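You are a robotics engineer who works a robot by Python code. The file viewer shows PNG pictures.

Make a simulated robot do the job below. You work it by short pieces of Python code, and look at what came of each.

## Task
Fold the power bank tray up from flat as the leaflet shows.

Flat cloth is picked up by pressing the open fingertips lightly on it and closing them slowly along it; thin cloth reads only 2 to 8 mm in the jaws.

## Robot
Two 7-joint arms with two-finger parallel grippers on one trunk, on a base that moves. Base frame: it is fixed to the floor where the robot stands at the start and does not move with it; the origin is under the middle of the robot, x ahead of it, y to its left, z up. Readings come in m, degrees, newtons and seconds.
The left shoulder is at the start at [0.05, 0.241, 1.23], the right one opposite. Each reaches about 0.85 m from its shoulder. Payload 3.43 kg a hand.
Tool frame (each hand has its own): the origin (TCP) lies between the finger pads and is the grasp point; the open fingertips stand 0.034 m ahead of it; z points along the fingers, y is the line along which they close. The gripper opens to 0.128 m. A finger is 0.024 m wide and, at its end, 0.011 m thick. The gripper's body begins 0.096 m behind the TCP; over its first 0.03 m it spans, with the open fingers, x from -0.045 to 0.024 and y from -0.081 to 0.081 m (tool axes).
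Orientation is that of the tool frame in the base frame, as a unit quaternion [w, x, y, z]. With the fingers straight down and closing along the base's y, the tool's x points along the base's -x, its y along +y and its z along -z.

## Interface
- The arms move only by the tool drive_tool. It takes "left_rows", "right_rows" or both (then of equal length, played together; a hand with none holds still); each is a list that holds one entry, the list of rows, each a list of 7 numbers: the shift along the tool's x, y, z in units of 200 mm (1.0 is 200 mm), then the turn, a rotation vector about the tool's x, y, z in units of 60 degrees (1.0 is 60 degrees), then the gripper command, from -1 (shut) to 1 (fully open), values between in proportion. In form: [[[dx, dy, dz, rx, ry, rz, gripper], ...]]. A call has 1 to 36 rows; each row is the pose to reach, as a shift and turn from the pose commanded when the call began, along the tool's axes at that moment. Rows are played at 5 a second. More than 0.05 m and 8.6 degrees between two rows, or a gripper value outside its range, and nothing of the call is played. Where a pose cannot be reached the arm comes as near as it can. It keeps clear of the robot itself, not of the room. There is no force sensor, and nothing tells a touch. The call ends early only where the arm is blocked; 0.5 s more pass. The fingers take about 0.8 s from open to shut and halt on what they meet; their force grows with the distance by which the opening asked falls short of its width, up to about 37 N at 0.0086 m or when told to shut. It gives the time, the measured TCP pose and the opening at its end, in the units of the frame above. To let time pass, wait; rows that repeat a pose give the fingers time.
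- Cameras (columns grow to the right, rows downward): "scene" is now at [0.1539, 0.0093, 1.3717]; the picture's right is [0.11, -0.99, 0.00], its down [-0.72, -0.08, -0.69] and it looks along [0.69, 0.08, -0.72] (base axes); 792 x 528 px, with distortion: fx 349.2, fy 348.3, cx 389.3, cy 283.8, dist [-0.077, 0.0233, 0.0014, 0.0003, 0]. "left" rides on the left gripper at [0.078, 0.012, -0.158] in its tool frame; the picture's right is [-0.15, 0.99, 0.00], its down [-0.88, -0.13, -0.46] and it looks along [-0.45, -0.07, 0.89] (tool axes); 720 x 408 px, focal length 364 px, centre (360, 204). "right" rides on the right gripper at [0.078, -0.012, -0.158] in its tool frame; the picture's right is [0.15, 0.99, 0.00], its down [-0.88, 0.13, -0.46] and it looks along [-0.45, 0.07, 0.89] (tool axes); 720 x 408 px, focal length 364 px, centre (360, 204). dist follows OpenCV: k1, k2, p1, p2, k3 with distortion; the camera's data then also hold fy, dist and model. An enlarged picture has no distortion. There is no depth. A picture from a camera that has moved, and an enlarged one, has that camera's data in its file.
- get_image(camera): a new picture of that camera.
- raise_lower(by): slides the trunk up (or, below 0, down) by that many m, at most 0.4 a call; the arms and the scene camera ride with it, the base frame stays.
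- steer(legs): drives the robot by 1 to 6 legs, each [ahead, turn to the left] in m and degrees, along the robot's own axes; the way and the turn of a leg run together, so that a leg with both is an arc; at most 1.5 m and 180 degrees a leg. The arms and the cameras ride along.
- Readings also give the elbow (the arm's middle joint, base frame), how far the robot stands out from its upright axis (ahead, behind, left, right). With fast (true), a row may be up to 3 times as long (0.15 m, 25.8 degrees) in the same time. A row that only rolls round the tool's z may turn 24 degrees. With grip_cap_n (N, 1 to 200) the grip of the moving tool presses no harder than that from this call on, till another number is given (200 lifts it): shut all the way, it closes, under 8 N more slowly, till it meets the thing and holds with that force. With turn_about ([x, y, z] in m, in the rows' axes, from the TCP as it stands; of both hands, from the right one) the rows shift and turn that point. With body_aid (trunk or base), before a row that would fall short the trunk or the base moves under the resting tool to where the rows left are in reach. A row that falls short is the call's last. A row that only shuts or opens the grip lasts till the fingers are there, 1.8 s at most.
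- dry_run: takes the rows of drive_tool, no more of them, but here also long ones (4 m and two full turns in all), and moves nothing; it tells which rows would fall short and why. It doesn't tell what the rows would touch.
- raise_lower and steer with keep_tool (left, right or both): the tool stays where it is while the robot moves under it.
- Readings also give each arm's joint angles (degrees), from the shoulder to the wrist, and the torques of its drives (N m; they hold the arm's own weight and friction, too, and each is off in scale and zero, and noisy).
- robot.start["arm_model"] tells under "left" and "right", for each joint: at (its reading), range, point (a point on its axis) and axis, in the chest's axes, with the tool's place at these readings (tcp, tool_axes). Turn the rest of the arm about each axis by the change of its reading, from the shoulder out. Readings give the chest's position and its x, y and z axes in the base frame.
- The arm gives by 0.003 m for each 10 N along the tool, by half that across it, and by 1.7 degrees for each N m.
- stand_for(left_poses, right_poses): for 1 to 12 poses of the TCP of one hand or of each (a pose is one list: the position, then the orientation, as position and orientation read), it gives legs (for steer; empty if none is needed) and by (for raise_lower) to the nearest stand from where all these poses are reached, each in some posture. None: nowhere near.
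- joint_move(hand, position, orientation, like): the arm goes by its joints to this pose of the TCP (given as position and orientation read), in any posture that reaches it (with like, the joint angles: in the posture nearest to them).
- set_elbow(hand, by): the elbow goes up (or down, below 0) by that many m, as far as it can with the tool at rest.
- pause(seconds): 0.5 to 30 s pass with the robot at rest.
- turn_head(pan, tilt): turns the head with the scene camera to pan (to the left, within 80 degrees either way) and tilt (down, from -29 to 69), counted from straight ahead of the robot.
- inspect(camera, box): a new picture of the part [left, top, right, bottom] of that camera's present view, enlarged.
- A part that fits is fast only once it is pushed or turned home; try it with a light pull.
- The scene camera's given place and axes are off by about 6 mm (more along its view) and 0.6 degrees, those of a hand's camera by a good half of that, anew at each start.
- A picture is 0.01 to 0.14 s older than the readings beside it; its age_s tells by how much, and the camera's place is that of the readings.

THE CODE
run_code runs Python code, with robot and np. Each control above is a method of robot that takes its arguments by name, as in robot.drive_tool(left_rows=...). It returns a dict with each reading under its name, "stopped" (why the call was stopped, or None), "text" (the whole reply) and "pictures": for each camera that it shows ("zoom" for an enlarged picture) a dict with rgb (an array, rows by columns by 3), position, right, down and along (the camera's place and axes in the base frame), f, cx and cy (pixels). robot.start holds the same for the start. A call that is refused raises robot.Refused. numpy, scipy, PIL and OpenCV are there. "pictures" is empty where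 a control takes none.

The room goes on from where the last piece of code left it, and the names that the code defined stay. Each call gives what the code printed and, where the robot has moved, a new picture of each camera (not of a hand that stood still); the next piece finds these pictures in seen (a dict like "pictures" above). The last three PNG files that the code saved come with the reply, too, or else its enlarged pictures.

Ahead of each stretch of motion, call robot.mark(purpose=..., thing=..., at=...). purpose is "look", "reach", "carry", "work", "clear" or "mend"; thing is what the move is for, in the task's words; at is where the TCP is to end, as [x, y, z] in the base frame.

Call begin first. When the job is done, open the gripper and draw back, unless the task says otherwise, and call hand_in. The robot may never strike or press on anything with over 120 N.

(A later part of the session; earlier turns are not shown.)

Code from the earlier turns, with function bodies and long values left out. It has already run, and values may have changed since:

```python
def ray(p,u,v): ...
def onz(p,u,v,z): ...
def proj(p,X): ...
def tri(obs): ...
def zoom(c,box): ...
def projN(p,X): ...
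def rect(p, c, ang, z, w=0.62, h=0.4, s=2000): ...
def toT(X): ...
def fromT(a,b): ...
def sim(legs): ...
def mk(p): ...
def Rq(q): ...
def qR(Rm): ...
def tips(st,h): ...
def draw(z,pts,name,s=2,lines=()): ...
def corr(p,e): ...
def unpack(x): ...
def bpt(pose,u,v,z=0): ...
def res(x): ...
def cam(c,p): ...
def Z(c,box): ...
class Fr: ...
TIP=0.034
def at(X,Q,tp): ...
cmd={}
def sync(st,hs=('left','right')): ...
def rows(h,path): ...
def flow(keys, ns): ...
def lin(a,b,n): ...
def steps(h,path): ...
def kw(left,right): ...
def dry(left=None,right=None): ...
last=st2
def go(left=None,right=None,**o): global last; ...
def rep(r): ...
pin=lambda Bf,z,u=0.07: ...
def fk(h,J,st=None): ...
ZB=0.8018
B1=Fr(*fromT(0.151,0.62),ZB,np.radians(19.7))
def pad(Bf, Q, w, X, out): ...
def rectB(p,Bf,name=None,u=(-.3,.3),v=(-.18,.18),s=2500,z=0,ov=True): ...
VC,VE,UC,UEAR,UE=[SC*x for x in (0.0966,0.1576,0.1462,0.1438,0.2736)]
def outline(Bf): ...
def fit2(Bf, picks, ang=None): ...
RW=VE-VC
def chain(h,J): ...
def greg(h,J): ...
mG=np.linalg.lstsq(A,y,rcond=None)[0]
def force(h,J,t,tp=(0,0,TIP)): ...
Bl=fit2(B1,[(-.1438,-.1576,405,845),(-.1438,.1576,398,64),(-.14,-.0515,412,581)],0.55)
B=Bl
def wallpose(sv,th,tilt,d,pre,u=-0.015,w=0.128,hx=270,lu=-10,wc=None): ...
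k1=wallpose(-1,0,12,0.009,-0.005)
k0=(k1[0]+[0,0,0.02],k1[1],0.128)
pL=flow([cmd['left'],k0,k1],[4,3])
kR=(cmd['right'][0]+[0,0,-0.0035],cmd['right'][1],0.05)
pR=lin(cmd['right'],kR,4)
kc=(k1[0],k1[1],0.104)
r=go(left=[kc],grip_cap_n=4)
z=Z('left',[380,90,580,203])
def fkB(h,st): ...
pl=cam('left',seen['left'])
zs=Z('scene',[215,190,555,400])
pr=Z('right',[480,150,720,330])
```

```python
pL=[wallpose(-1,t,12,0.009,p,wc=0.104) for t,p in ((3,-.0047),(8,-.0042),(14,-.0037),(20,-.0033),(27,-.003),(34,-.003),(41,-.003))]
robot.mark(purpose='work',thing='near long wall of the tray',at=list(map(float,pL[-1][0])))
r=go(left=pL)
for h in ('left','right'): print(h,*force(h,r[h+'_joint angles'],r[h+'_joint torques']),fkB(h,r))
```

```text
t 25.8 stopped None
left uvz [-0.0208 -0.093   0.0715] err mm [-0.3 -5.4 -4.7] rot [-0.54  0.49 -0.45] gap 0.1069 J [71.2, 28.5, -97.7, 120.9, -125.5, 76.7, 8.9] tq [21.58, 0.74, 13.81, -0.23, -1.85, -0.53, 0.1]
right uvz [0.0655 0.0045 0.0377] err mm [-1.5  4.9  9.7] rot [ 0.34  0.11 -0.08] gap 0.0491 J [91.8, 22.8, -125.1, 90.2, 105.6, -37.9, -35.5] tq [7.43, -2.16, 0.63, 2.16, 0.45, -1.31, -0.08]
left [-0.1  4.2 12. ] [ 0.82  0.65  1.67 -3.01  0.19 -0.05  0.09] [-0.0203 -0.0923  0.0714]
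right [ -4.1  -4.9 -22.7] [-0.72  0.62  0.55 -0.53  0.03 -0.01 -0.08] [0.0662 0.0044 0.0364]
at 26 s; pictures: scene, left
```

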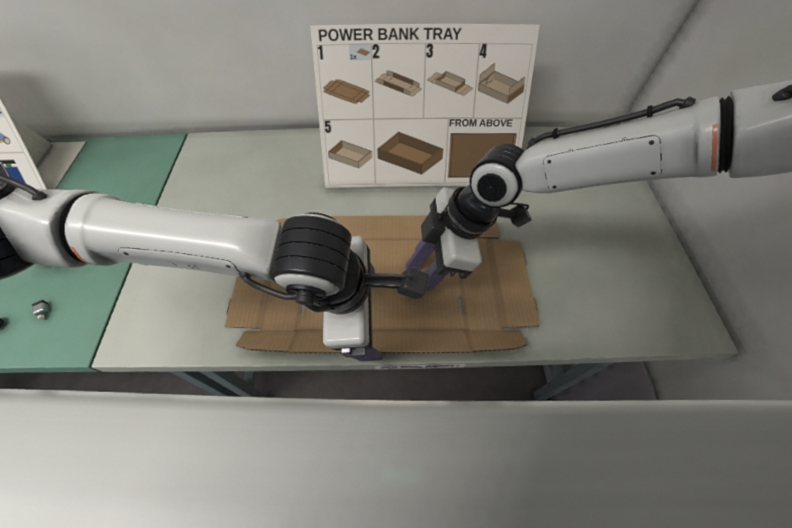

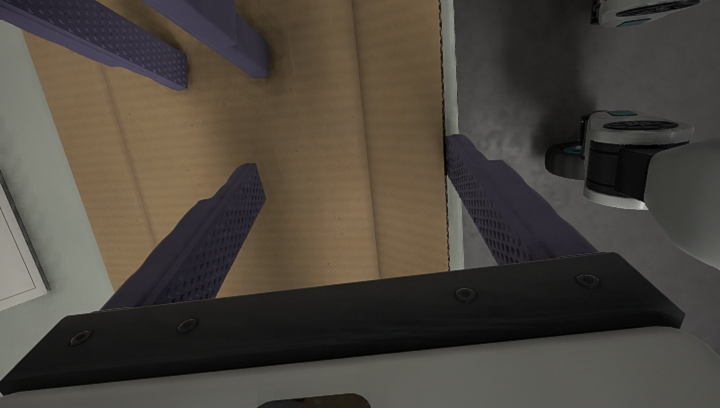

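```python
def wall_ln(Bf,sv,th):
    t=np.radians(th);f=lambda u,h:Bf.p(u,sv*(VC+h*np.cos(t)),-0.0007+h*np.sin(t))
    return [f(-.235,.003),f(-.235,.043),f(-.210,.054),f(-UEAR,.0585),f(-UEAR,RW),f(UEAR,RW),f(UEAR,.0585),f(.210,.054),f(.235,.043),f(.235,.003)]
zs=Z('scene',[215,190,555,400]);rectB(zs,B1,'a.png')
Bq=Fr(*B1.p(0.001,0.006)[:2],ZB,B1.an-np.radians(0.3))
draw(zs,[],'b.png',2,lines=[wall_ln(Bq,-1,t) for t in (30,40)])
pr=Z('right',[440,100,720,330]);draw(pr,tips(r,'left'),'c.png',2,lines=[wall_ln(Bq,-1,t) for t in (30,40)]);
```

```text
at 26 s; pictures: a.png, b.png, c.png
```

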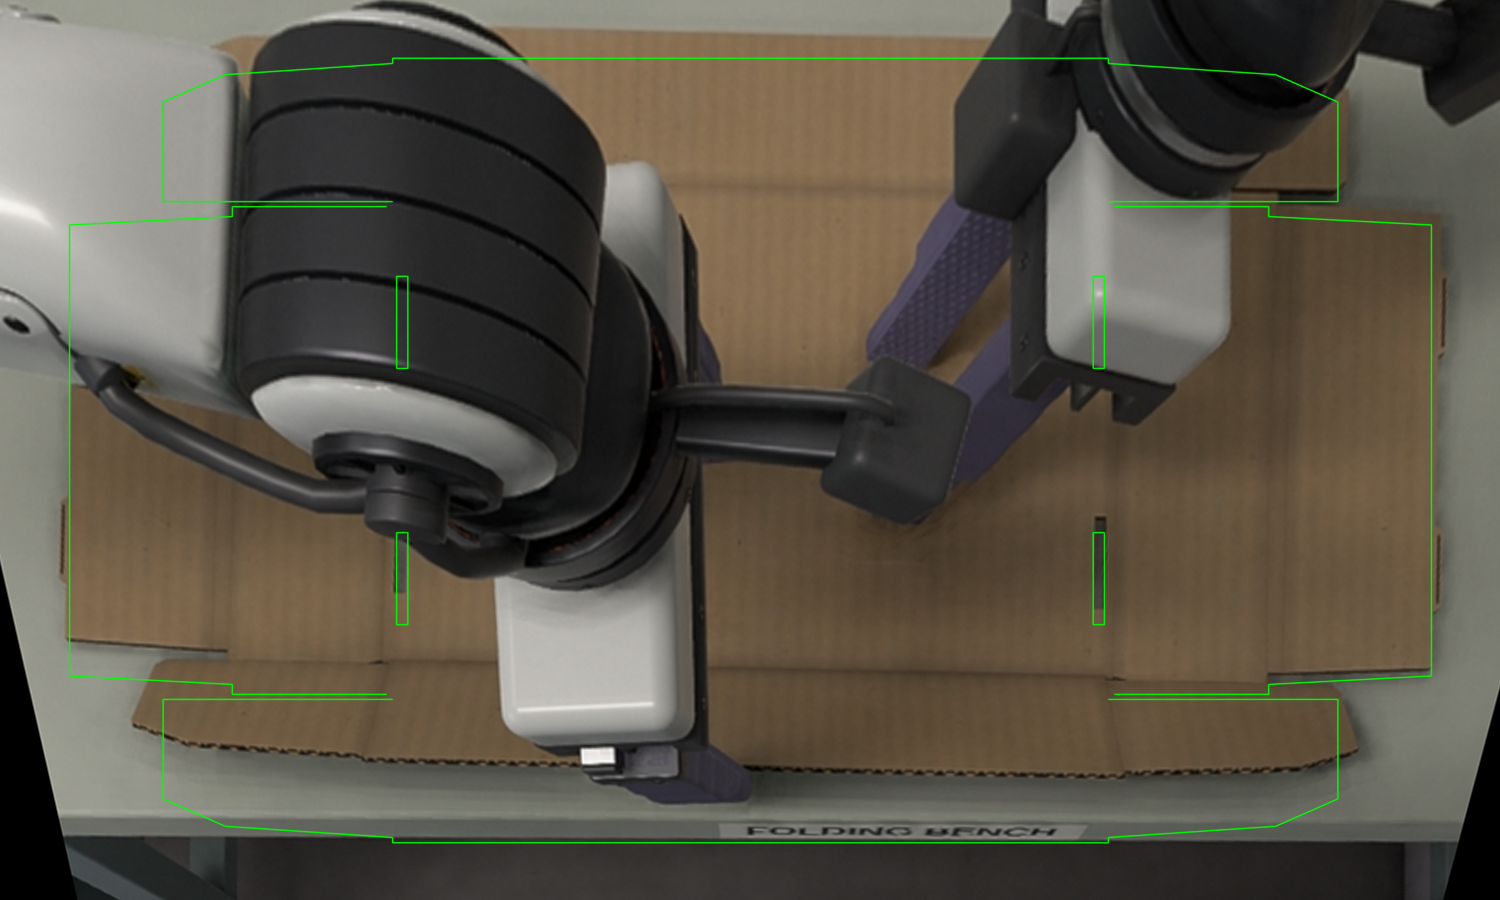

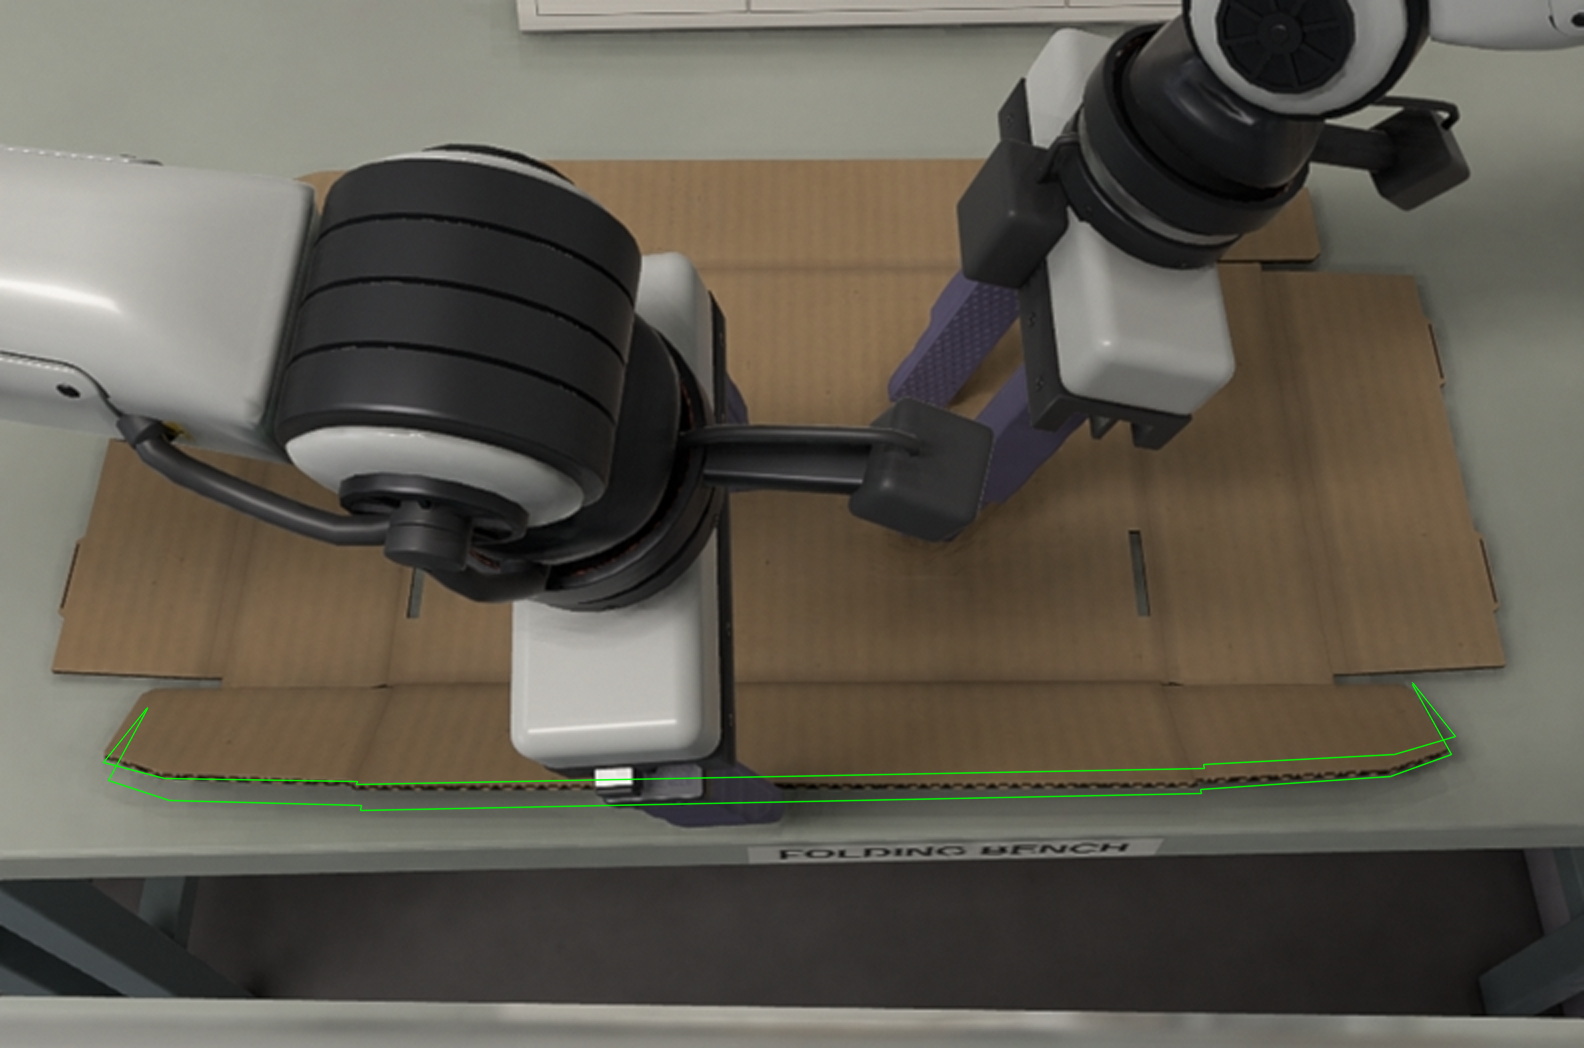

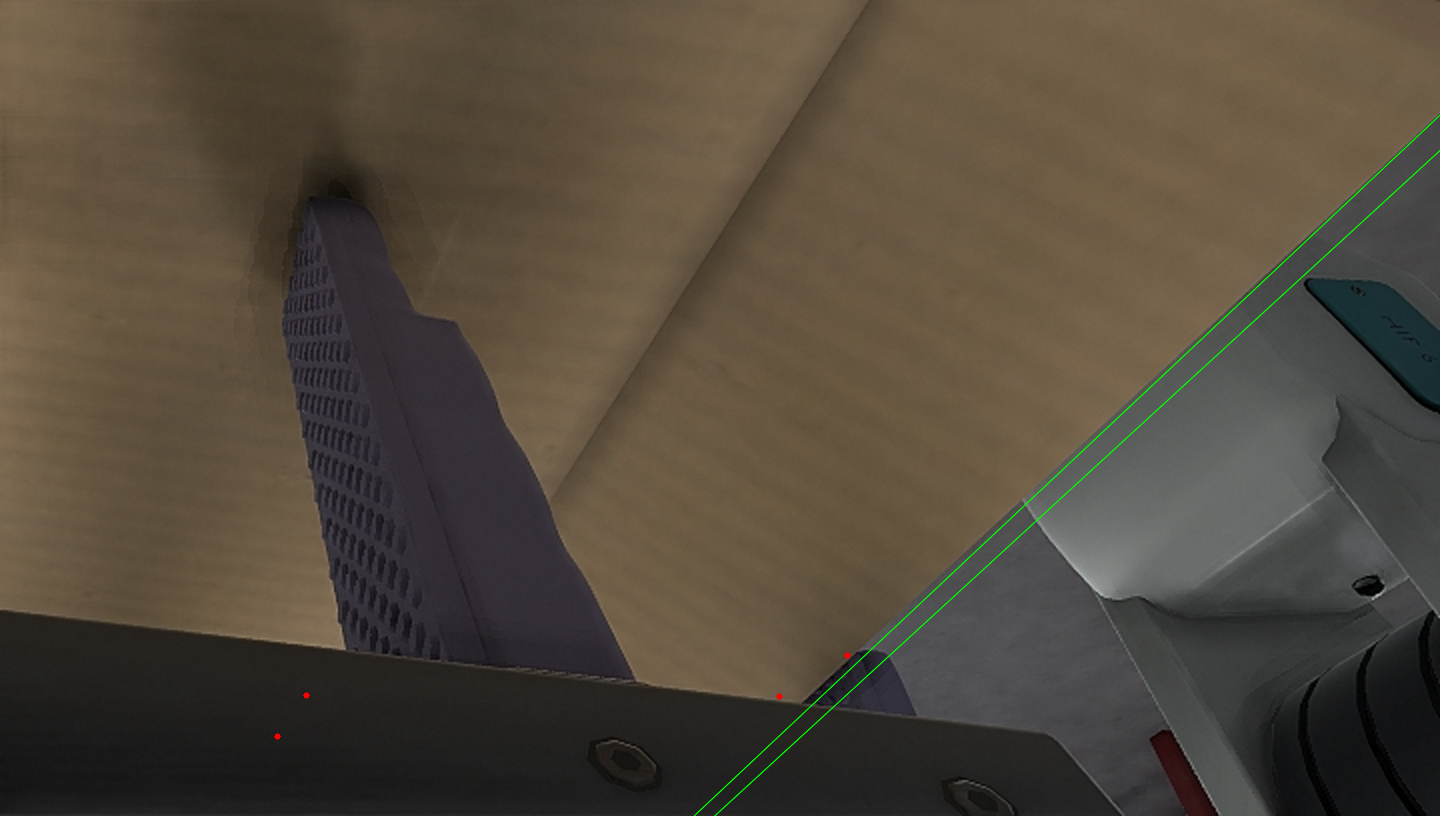

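```python
def jac(h,J,tp):
    P,Q,pts,ax=chain(h,J);X=P+Q.apply(tp)
    Jm=np.array([np.cross(ax[i],X-pts[i]) for i in range(7)])
    return Jm@np.array([[0,1,0],[-1,0,0],[0,0,1.]])  # columns: u,v,z
Ja=[67.1,27.8,-101.5,119.6,-132.8,74.0,11.7];ta_=np.array([15.98,0.05,8.82,2.98,-0.19,-0.25,-0.01])
for J,t in (([67.0,27.8,-101.6,119.8,-132.6,74.1,11.6],[18.84,0.22,11.73,1.66,-1.14,-0.07,0.02]),(r['left_joint angles'],r['left_joint torques'])):
    Jm=jac('left',J,[0,0.053,0.03]);d=np.array(t)-ta_-(greg('left',J)-greg('left',Ja))@mG
    print(np.c_[Jm,d].round(2))
    for idx in ([0,1,2,3],[0,1,2,3,4,5]):
        f=np.linalg.lstsq(Jm[idx],d[idx],rcond=None)[0];print(f.round(1),(d-Jm@f).round(2))
z=Z('left',[380,90,580,203]);draw(z,tips(r,'left'),'a.png');
```

```text
[[ 0.    0.43  0.25  2.91]
 [-0.4   0.2  -0.08  0.17]
 [ 0.27  0.28  0.29  2.94]
 [ 0.14 -0.35  0.16 -1.34]
 [-0.03 -0.26 -0.01 -0.96]
 [-0.26  0.05 -0.04  0.18]
 [ 0.05  0.    0.01  0.03]]
[2.1 5.7 2.3] [-0.12  0.09  0.13 -0.    0.59  0.56 -0.11]
[1.  5.  3.5] [-0.13 -0.15  0.28 -0.27  0.39  0.34 -0.06]
[[ 0.    0.4   0.26  5.06]
 [-0.38  0.2  -0.07  0.65]
 [ 0.26  0.25  0.3   4.68]
 [ 0.11 -0.35  0.13 -2.58]
 [-0.02 -0.26 -0.01 -1.68]
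 [-0.26  0.04 -0.04 -0.27]
 [ 0.05  0.    0.01  0.11]]
[ 2.9 10.   4.5] [-0.08  0.06  0.08 -0.    1.01  0.32 -0.09]
[1.7 8.9 6. ] [-0.03 -0.09  0.23 -0.44  0.7   0.1  -0.04]
at 26 s; pictures: a.png
```

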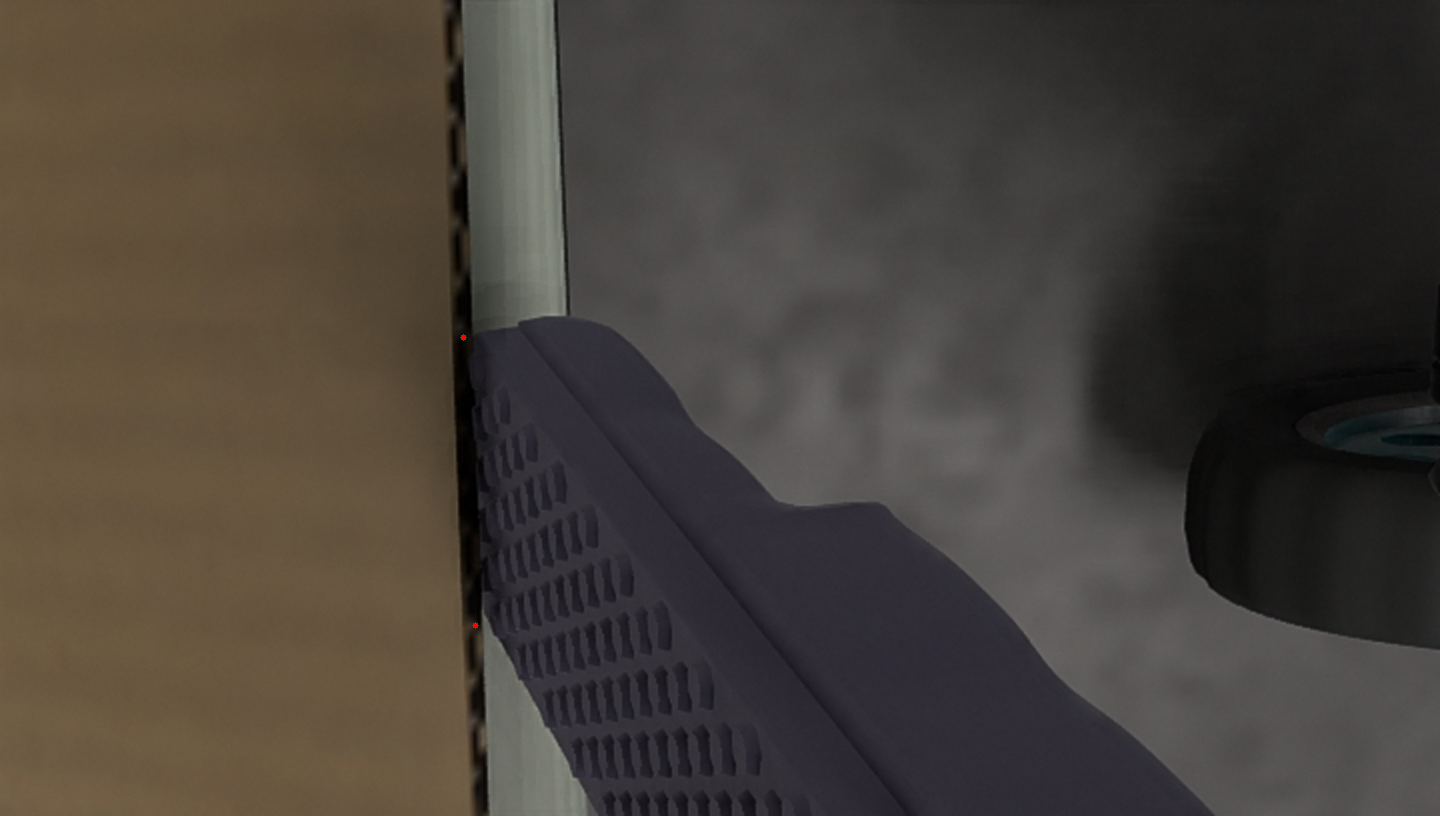

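```python
B=fit2(B1,[(-.2736,-.0906,68,639),(.2736,-.0906,1430,669),(.14,-.0515,1100,563),(-.14,-.07,399,593)])
def tipB(st,h,out):
    P=np.array(st[h+'_position']);Q=Rq(st[h+'_orientation']);s=np.sign(Q.apply([0,1,0])@out)
    return B.inv(P+Q.apply([0,s*st[h+'_finger_gap']/2,TIP]))
tb=tipB(last,'left',-B.ev);print('tip',tb,np.degrees(np.arctan2(tb[2]+.001,-tb[1]-VC)),np.hypot(tb[2]+.001,-tb[1]-VC))
P,Q,w=cmd['left'];print('cmd tip',B.inv(P+Q.apply([0,0.052,TIP])))
def tippose(sv,th,rad,tilt,off,u=-0.015,w=0.104,hx=270,lu=-10):
    t=np.radians(th);X=B.p(u,sv*(VC+rad*np.cos(t)-off[0]),-0.001+rad*np.sin(t)+off[1])
    return pad(B,B.q(hx,lu=lu,lv=sv*tilt),w,X,sv*B.ev)
pL=[cmd['left']]*2+[tippose(-1,th,rad,ti,off) for th,rad,ti,off in ((34,.060,15,(.007,.003)),(40,.059,19,(.007,.002)),(47,.057,23,(.007,.001)),(55,.055,25,(.006,.001)),(64,.052,25,(.006,0)),(73,.05,23,(.005,0)),(82,.049,20,(.005,0)),(90,.048,17,(.005,0)))]
kR=(cmd['right'][0]+[0,0,-0.006],cmd['right'][1],0.05);pR=lin(cmd['right'],kR,3)
dry(pL,pR)
```

```text
shift [1.4 8.9] turn -1.27 res [[-0.1, 0.4], [-0.3, 0.3], [-0.4, -0.2], [0.9, -0.5]]
tip [-0.00774247 -0.14815235  0.02807118] 29.213940558890208 0.05956330609320973
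cmd tip [-0.00693122 -0.14084084  0.03265417]
left 10 (np.float64(0.0105), np.float64(4.0))
right 3 (np.float64(0.002), np.float64(0.0))
every row is in reach
at 26 s; pictures: scene
```

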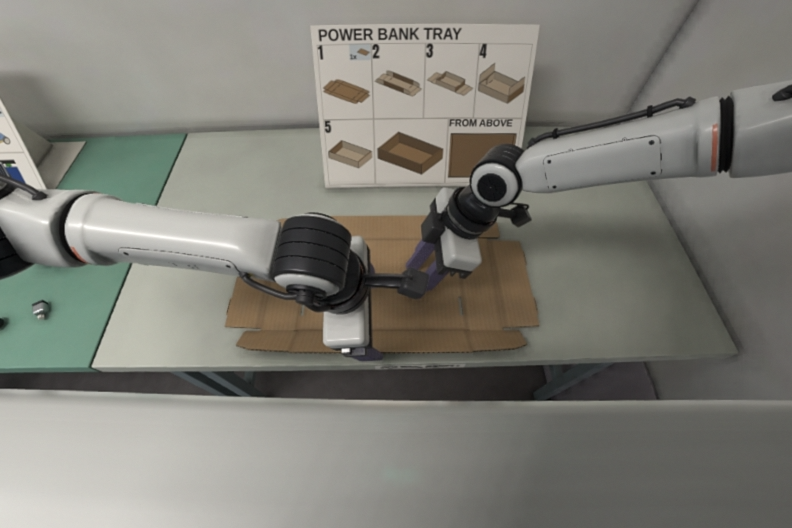

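```python
pL=[cmd['left']]*2+[tippose(-1,th,rad,ti,off,u=-0.007) for th,rad,ti,off in ((34,.060,15,(.007,.003)),(40,.059,19,(.007,.002)),(47,.057,23,(.007,.001)),(55,.055,25,(.006,.001)),(64,.052,25,(.006,0)),(73,.05,23,(.005,0)),(82,.049,20,(.005,0)),(90,.048,17,(.005,0)))]
robot.mark(purpose='work',thing='near long wall of the tray',at=list(map(float,pL[-1][0])))
r=go(pL,pR,grip_cap_n=200)
offs={'left':np.array([0.8,0.2,1.6,0,-0.0,-0.05,0]),'right':np.array([-3.75,0.1,-1.0,1.37,0.05,0,-0.03])}
def frc(st,h,tp=(0,0,TIP)):
    J=st[h+'_joint angles'];d=np.array(st[h+'_joint torques'])-greg(h,J)@mG-offs[h];Jm=jac(h,J,tp);Wv=np.array([.7,.7,.6,.6,.3,.3,.3])
    f=np.linalg.lstsq(Jm/Wv[:,None],d/Wv,rcond=None)[0];print(h,'force uvz',f.round(1),'res',(d-Jm@f).round(2))
frc(r,'left',(0,.052,TIP));frc(r,'right');print(tipB(r,'left',-B.ev))
zs=Z('scene',[215,190,555,400]);draw(zs,[],'b.png',2,lines=[wall_ln(B,-1,t) for t in (80,90)]);
```

```text
t 28.3 stopped None
left uvz [-0.0147 -0.0547  0.0928] err mm [-0.5 -3.4 -1.3] rot [-0.65  0.06  0.18] gap 0.1052 J [74.9, 28.7, -96.7, 117.0, -125.1, 74.6, 4.4] tq [19.36, 0.51, 11.5, -0.04, -1.54, -0.07, 0.04]
right uvz [ 0.0679 -0.0026  0.0375] err mm [-1.5  4.8 15.5] rot [0.25 0.31 0.19] gap 0.0492 J [91.5, 22.8, -124.8, 89.9, 105.8, -38.2, -35.9] tq [2.53, -2.68, -2.24, 1.41, -0.08, -1.25, -0.08]
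left force uvz [0.1 5.  1.8] res [-0.24 -0.65  0.45 -0.65  0.18  0.2   0.01]
right force uvz [ -5.4  -0.5 -31.1] res [-0.31 -0.35  0.39 -0.77  0.24 -0.24 -0.05]
[-0.00745261 -0.09561053  0.0459451 ]
at 28 s; pictures: scene, left, b.png
```

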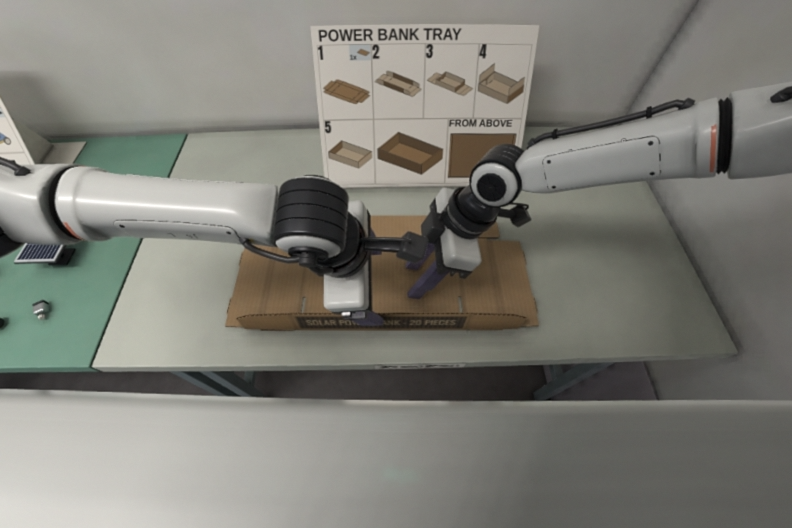

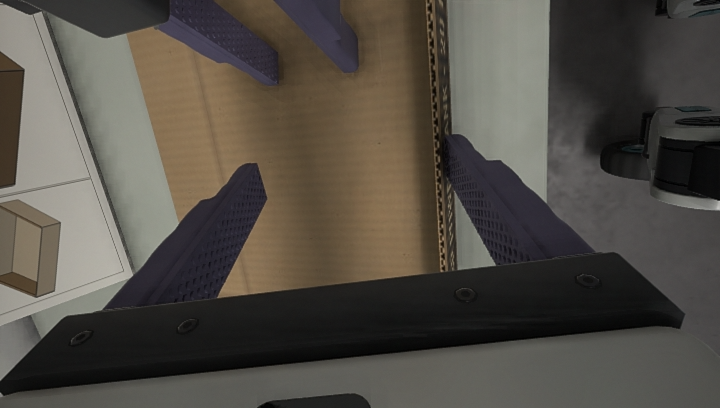

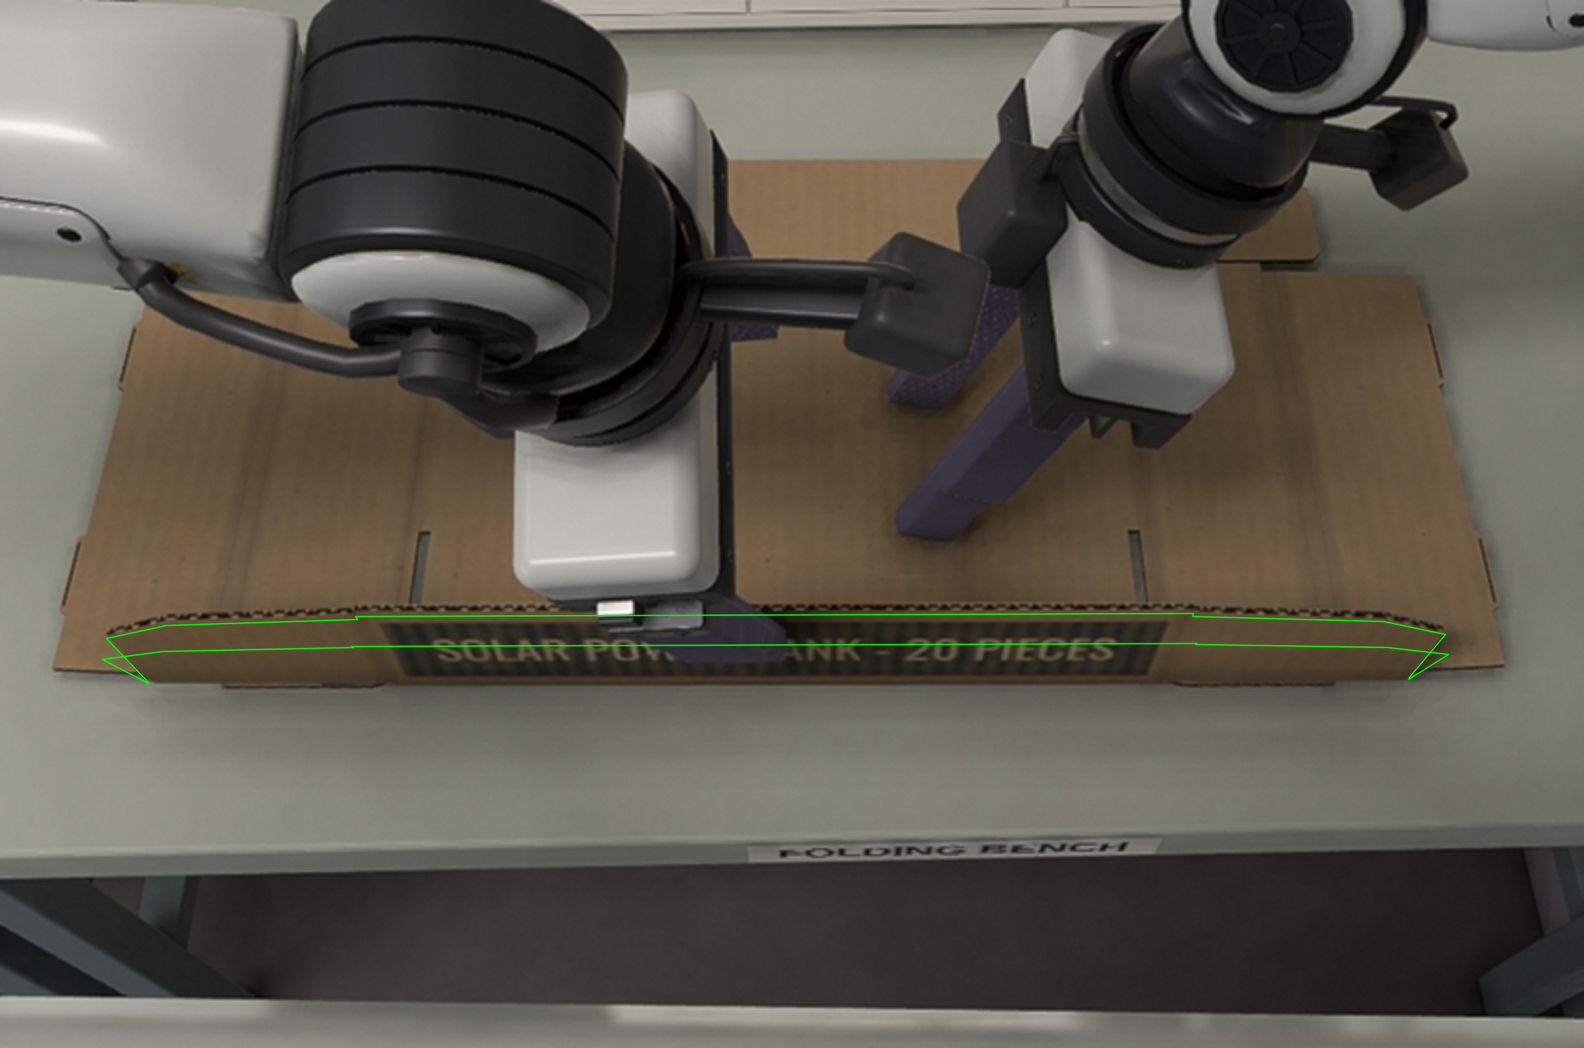

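```python
pL=[tippose(-1,th,rad,ti,off,u=-0.007,lu=lu) for th,rad,ti,off,lu in ((99,.049,15,(.003,0),-12),(108,.05,13,(.003,-.0005),-14),(115,.05,11,(.003,-.001),-15),(119,.05,10,(.003,-.001),-16))]
back=[tippose(-1,th,rad,10,(0,0),u=-0.007,lu=-16) for th,rad in ((112,.051),(98,.052),(84,.054),(72,.057))]
dry(pL+back)
robot.mark(purpose='work',thing='near long wall of the tray',at=list(map(float,pL[-1][0])))
r=go(left=pL);frc(r,'left',(0,.052,TIP));print(tipB(r,'left',-B.ev))
zs=Z('scene',[215,190,555,400]);draw(zs,[],'a.png',2,lines=[wall_ln(B,-1,t) for t in (110,120)]);
robot.mark(purpose='clear',thing='near long wall of the tray',at=list(map(float,back[-1][0])))
r=go(left=back);frc(r,'left',(0,.052,TIP));print(tipB(r,'left',-B.ev))
zs=Z('scene',[215,190,555,400]);draw(zs,[],'b.png',2,lines=[wall_ln(B,-1,t) for t in (80,90,100)]);
```

```text
left 8 (np.float64(0.0131), np.float64(2.8))
every row is in reach
t 29.5 stopped None
left uvz [-0.0179 -0.024   0.0813] err mm [-0.3 -0.5 -1.5] rot [-0.44 -0.24  0.05] gap 0.1051 J [73.3, 32.3, -93.6, 107.8, -113.7, 64.8, -10.2] tq [19.47, 1.11, 11.35, 0.15, -1.13, -0.77, -0.03]
right uvz [ 0.0679 -0.0026  0.0375] err mm [-1.5  4.8 15.5] rot [0.25 0.31 0.19] gap 0.0492 J [91.5, 22.8, -124.8, 89.9, 105.8, -38.2, -35.9] tq [2.86, -2.69, -2.18, 1.31, 0.03, -1.26, -0.12]
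left force uvz [ 0.6  4.8 -0.1] res [-0.28 -0.19  0.35 -0.4   0.11  0.08 -0.07]
[-0.00706289 -0.07024669  0.0405183 ]
t 30.9 stopped None
left uvz [-0.0193 -0.0689  0.0949] err mm [-1.7 -0.5  0.6] rot [-0.05 -0.11 -0.21] gap 0.1046 J [73.0, 34.5, -93.8, 118.1, -118.0, 68.2, -1.9] tq [16.41, 0.35, 9.84, 1.7, -0.21, -0.38, -0.07]
right uvz [ 0.0679 -0.0026  0.0375] err mm [-1.5  4.8 15.5] rot [0.25 0.31 0.19] gap 0.0492 J [91.5, 22.8, -124.8, 89.9, 105.8, -38.2, -35.9] tq [2.95, -2.16, -2.27, 1.38, -0.13, -1.26, -0.12]
left force uvz [ 0.3  0.6 -0.3] res [-0.37 -0.36  0.48 -0.44  0.12  0.14 -0.09]
[-0.00881543 -0.11461043  0.05382302]
at 31 s; pictures: scene, left, a.png, b.png
```

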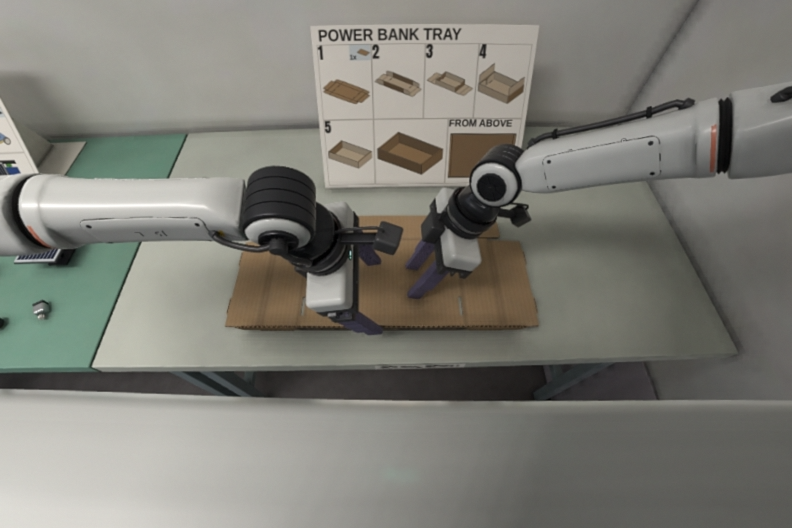

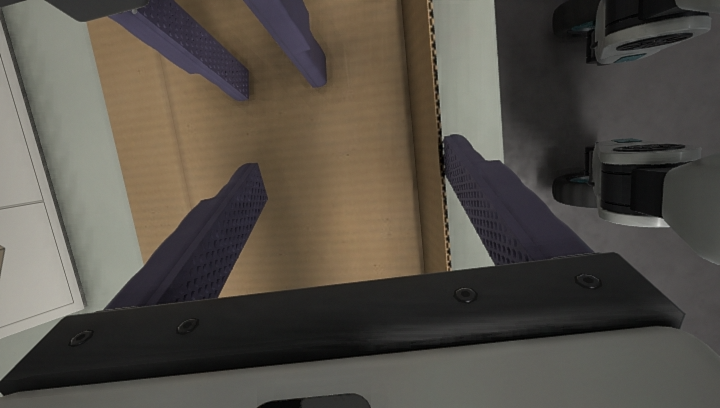

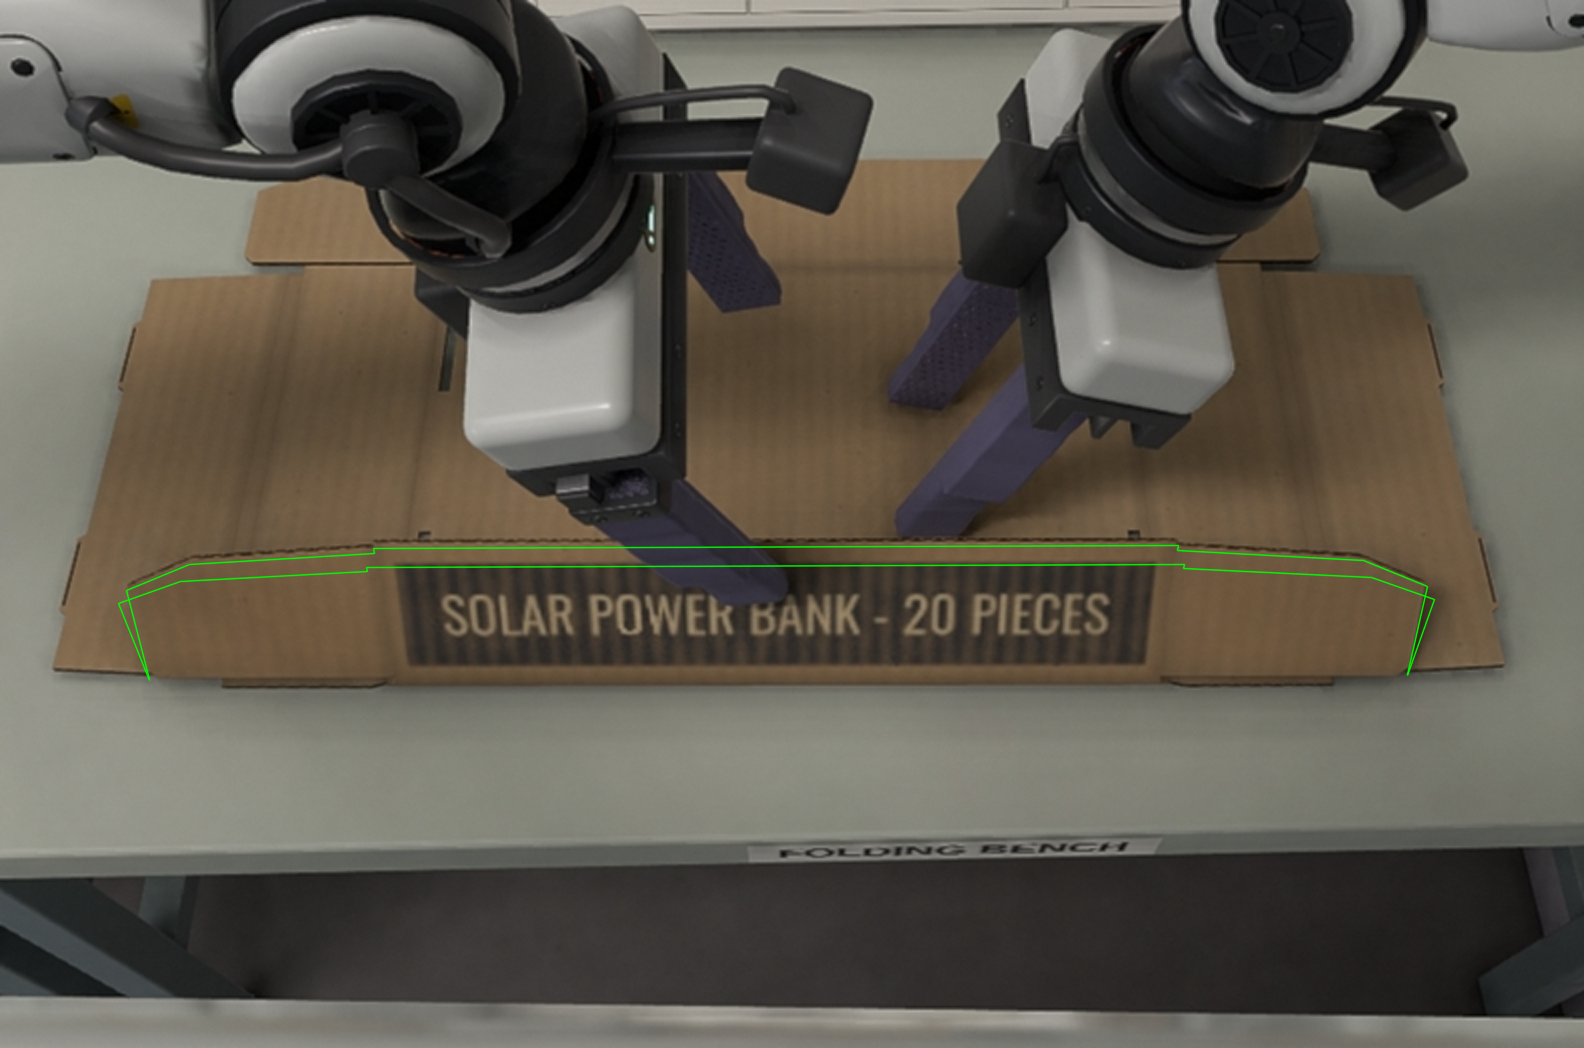

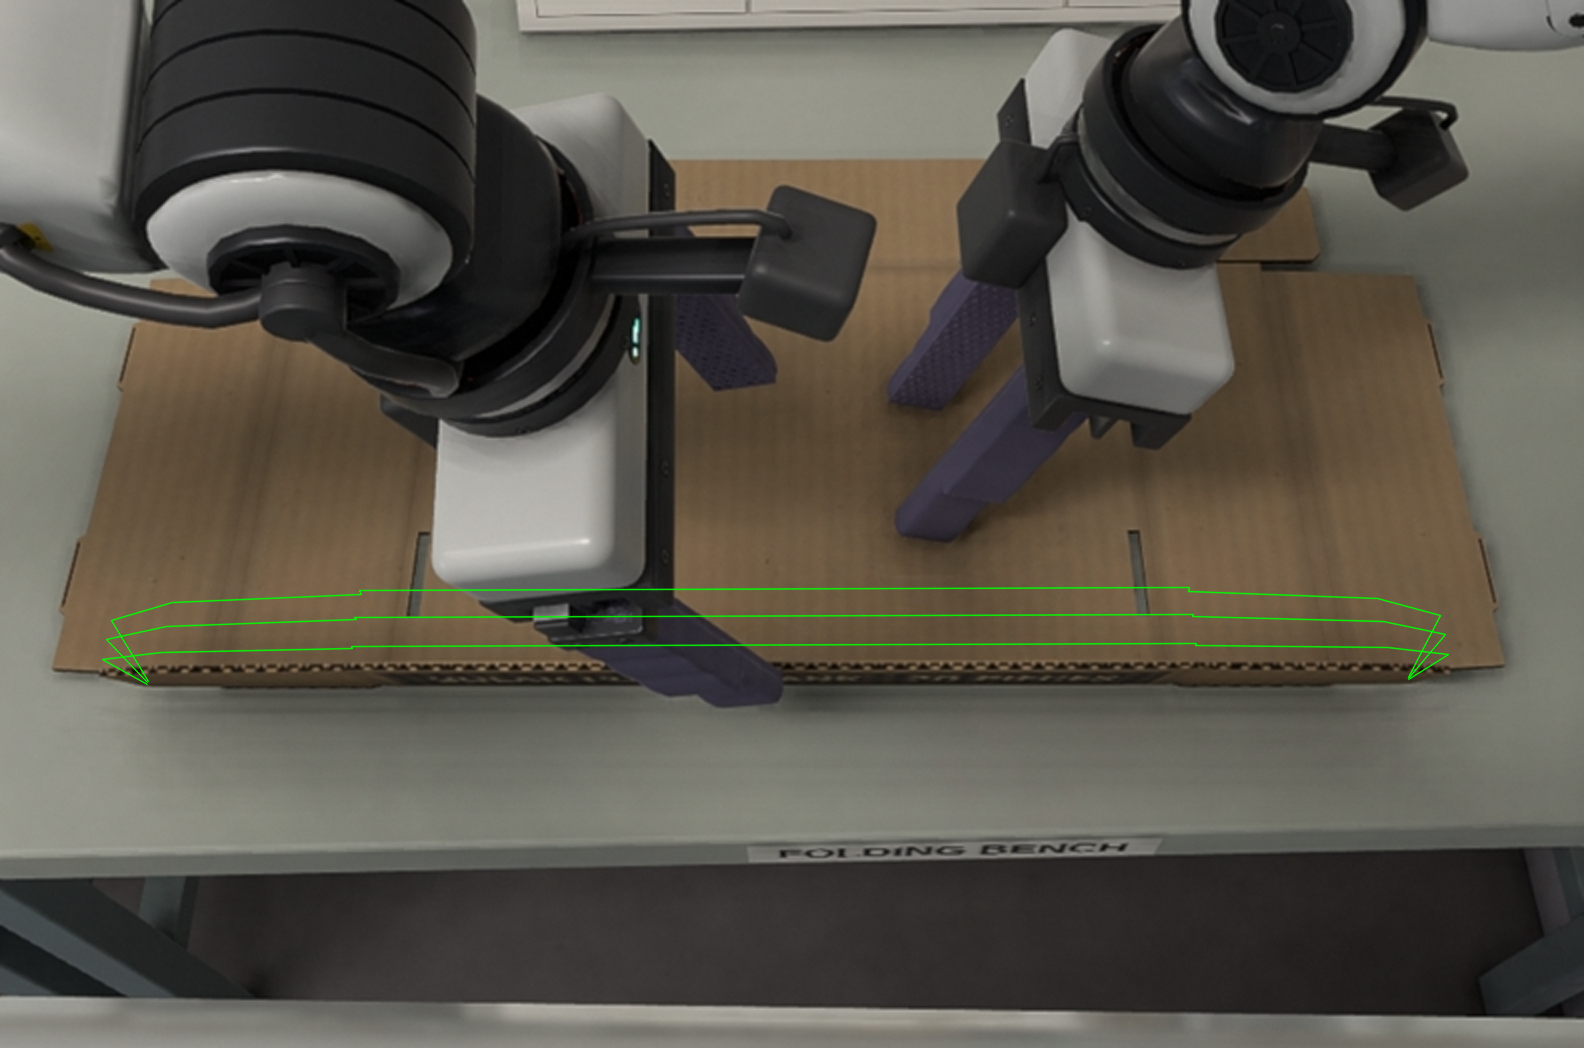

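```python
z=Z('left',[380,90,580,203]);draw(z,tips(last,'left'),'c.png')
pL=[tippose(-1,th,rad,10,off,u=-0.007,lu=lu) for th,rad,off,lu in ((84,.053,(0,0),-16),(100,.051,(.001,0),-17),(116,.05,(.002,-.001),-18),(129,.05,(.002,-.0015),-18),(138,.05,(.002,-.002),-18),(143,.05,(.002,-.002),-18))]
back=[tippose(-1,th,rad,10,(0,0),u=-0.007,lu=-18) for th,rad in ((136,.051),(120,.052),(104,.053),(88,.055),(74,.06))]
dry(pL+back)
robot.mark(purpose='work',thing='near long wall of the tray',at=list(map(float,pL[-1][0])))
r=go(left=pL);frc(r,'left',(0,.052,TIP));print(tipB(r,'left',-B.ev))
zs=Z('scene',[215,190,555,400]);draw(zs,[],'a.png',2,lines=[wall_ln(B,-1,t) for t in (140,150)]);
pr=cam('right',robot.get_image(camera='right')['pictures']['right']);draw(pr,[],'b.png',2,lines=[wall_ln(B,-1,t)[4:] for t in (140,150)]);
```

```text
left 11 (np.float64(0.0156), np.float64(1.0))
every row is in reach
t 32.5 stopped None
left uvz [-0.0166 -0.013   0.0731] err mm [ 2.2 -4.2  5.3] rot [-1.64  0.03 -0.52] gap 0.1052 J [73.0, 32.2, -93.8, 103.8, -110.5, 61.7, -14.8] tq [18.52, 1.47, 9.38, -1.62, -1.89, -1.27, -0.12]
right uvz [ 0.0679 -0.0027  0.0375] err mm [-1.6  4.7 15.5] rot [0.3  0.2  0.09] gap 0.0492 J [91.7, 22.9, -124.7, 90.0, 105.9, -38.3, -35.9] tq [3.34, -2.18, -2.25, 2.18, 0.07, -1.34, -0.06]
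left force uvz [ 3.3  8.3 -9.1] res [ 0.1   0.05 -0.06 -0.36  0.18 -0.07 -0.14]
[-0.00519528 -0.06029042  0.03361334]
at 33 s; pictures: scene, left, c.png, a.png, b.png
```

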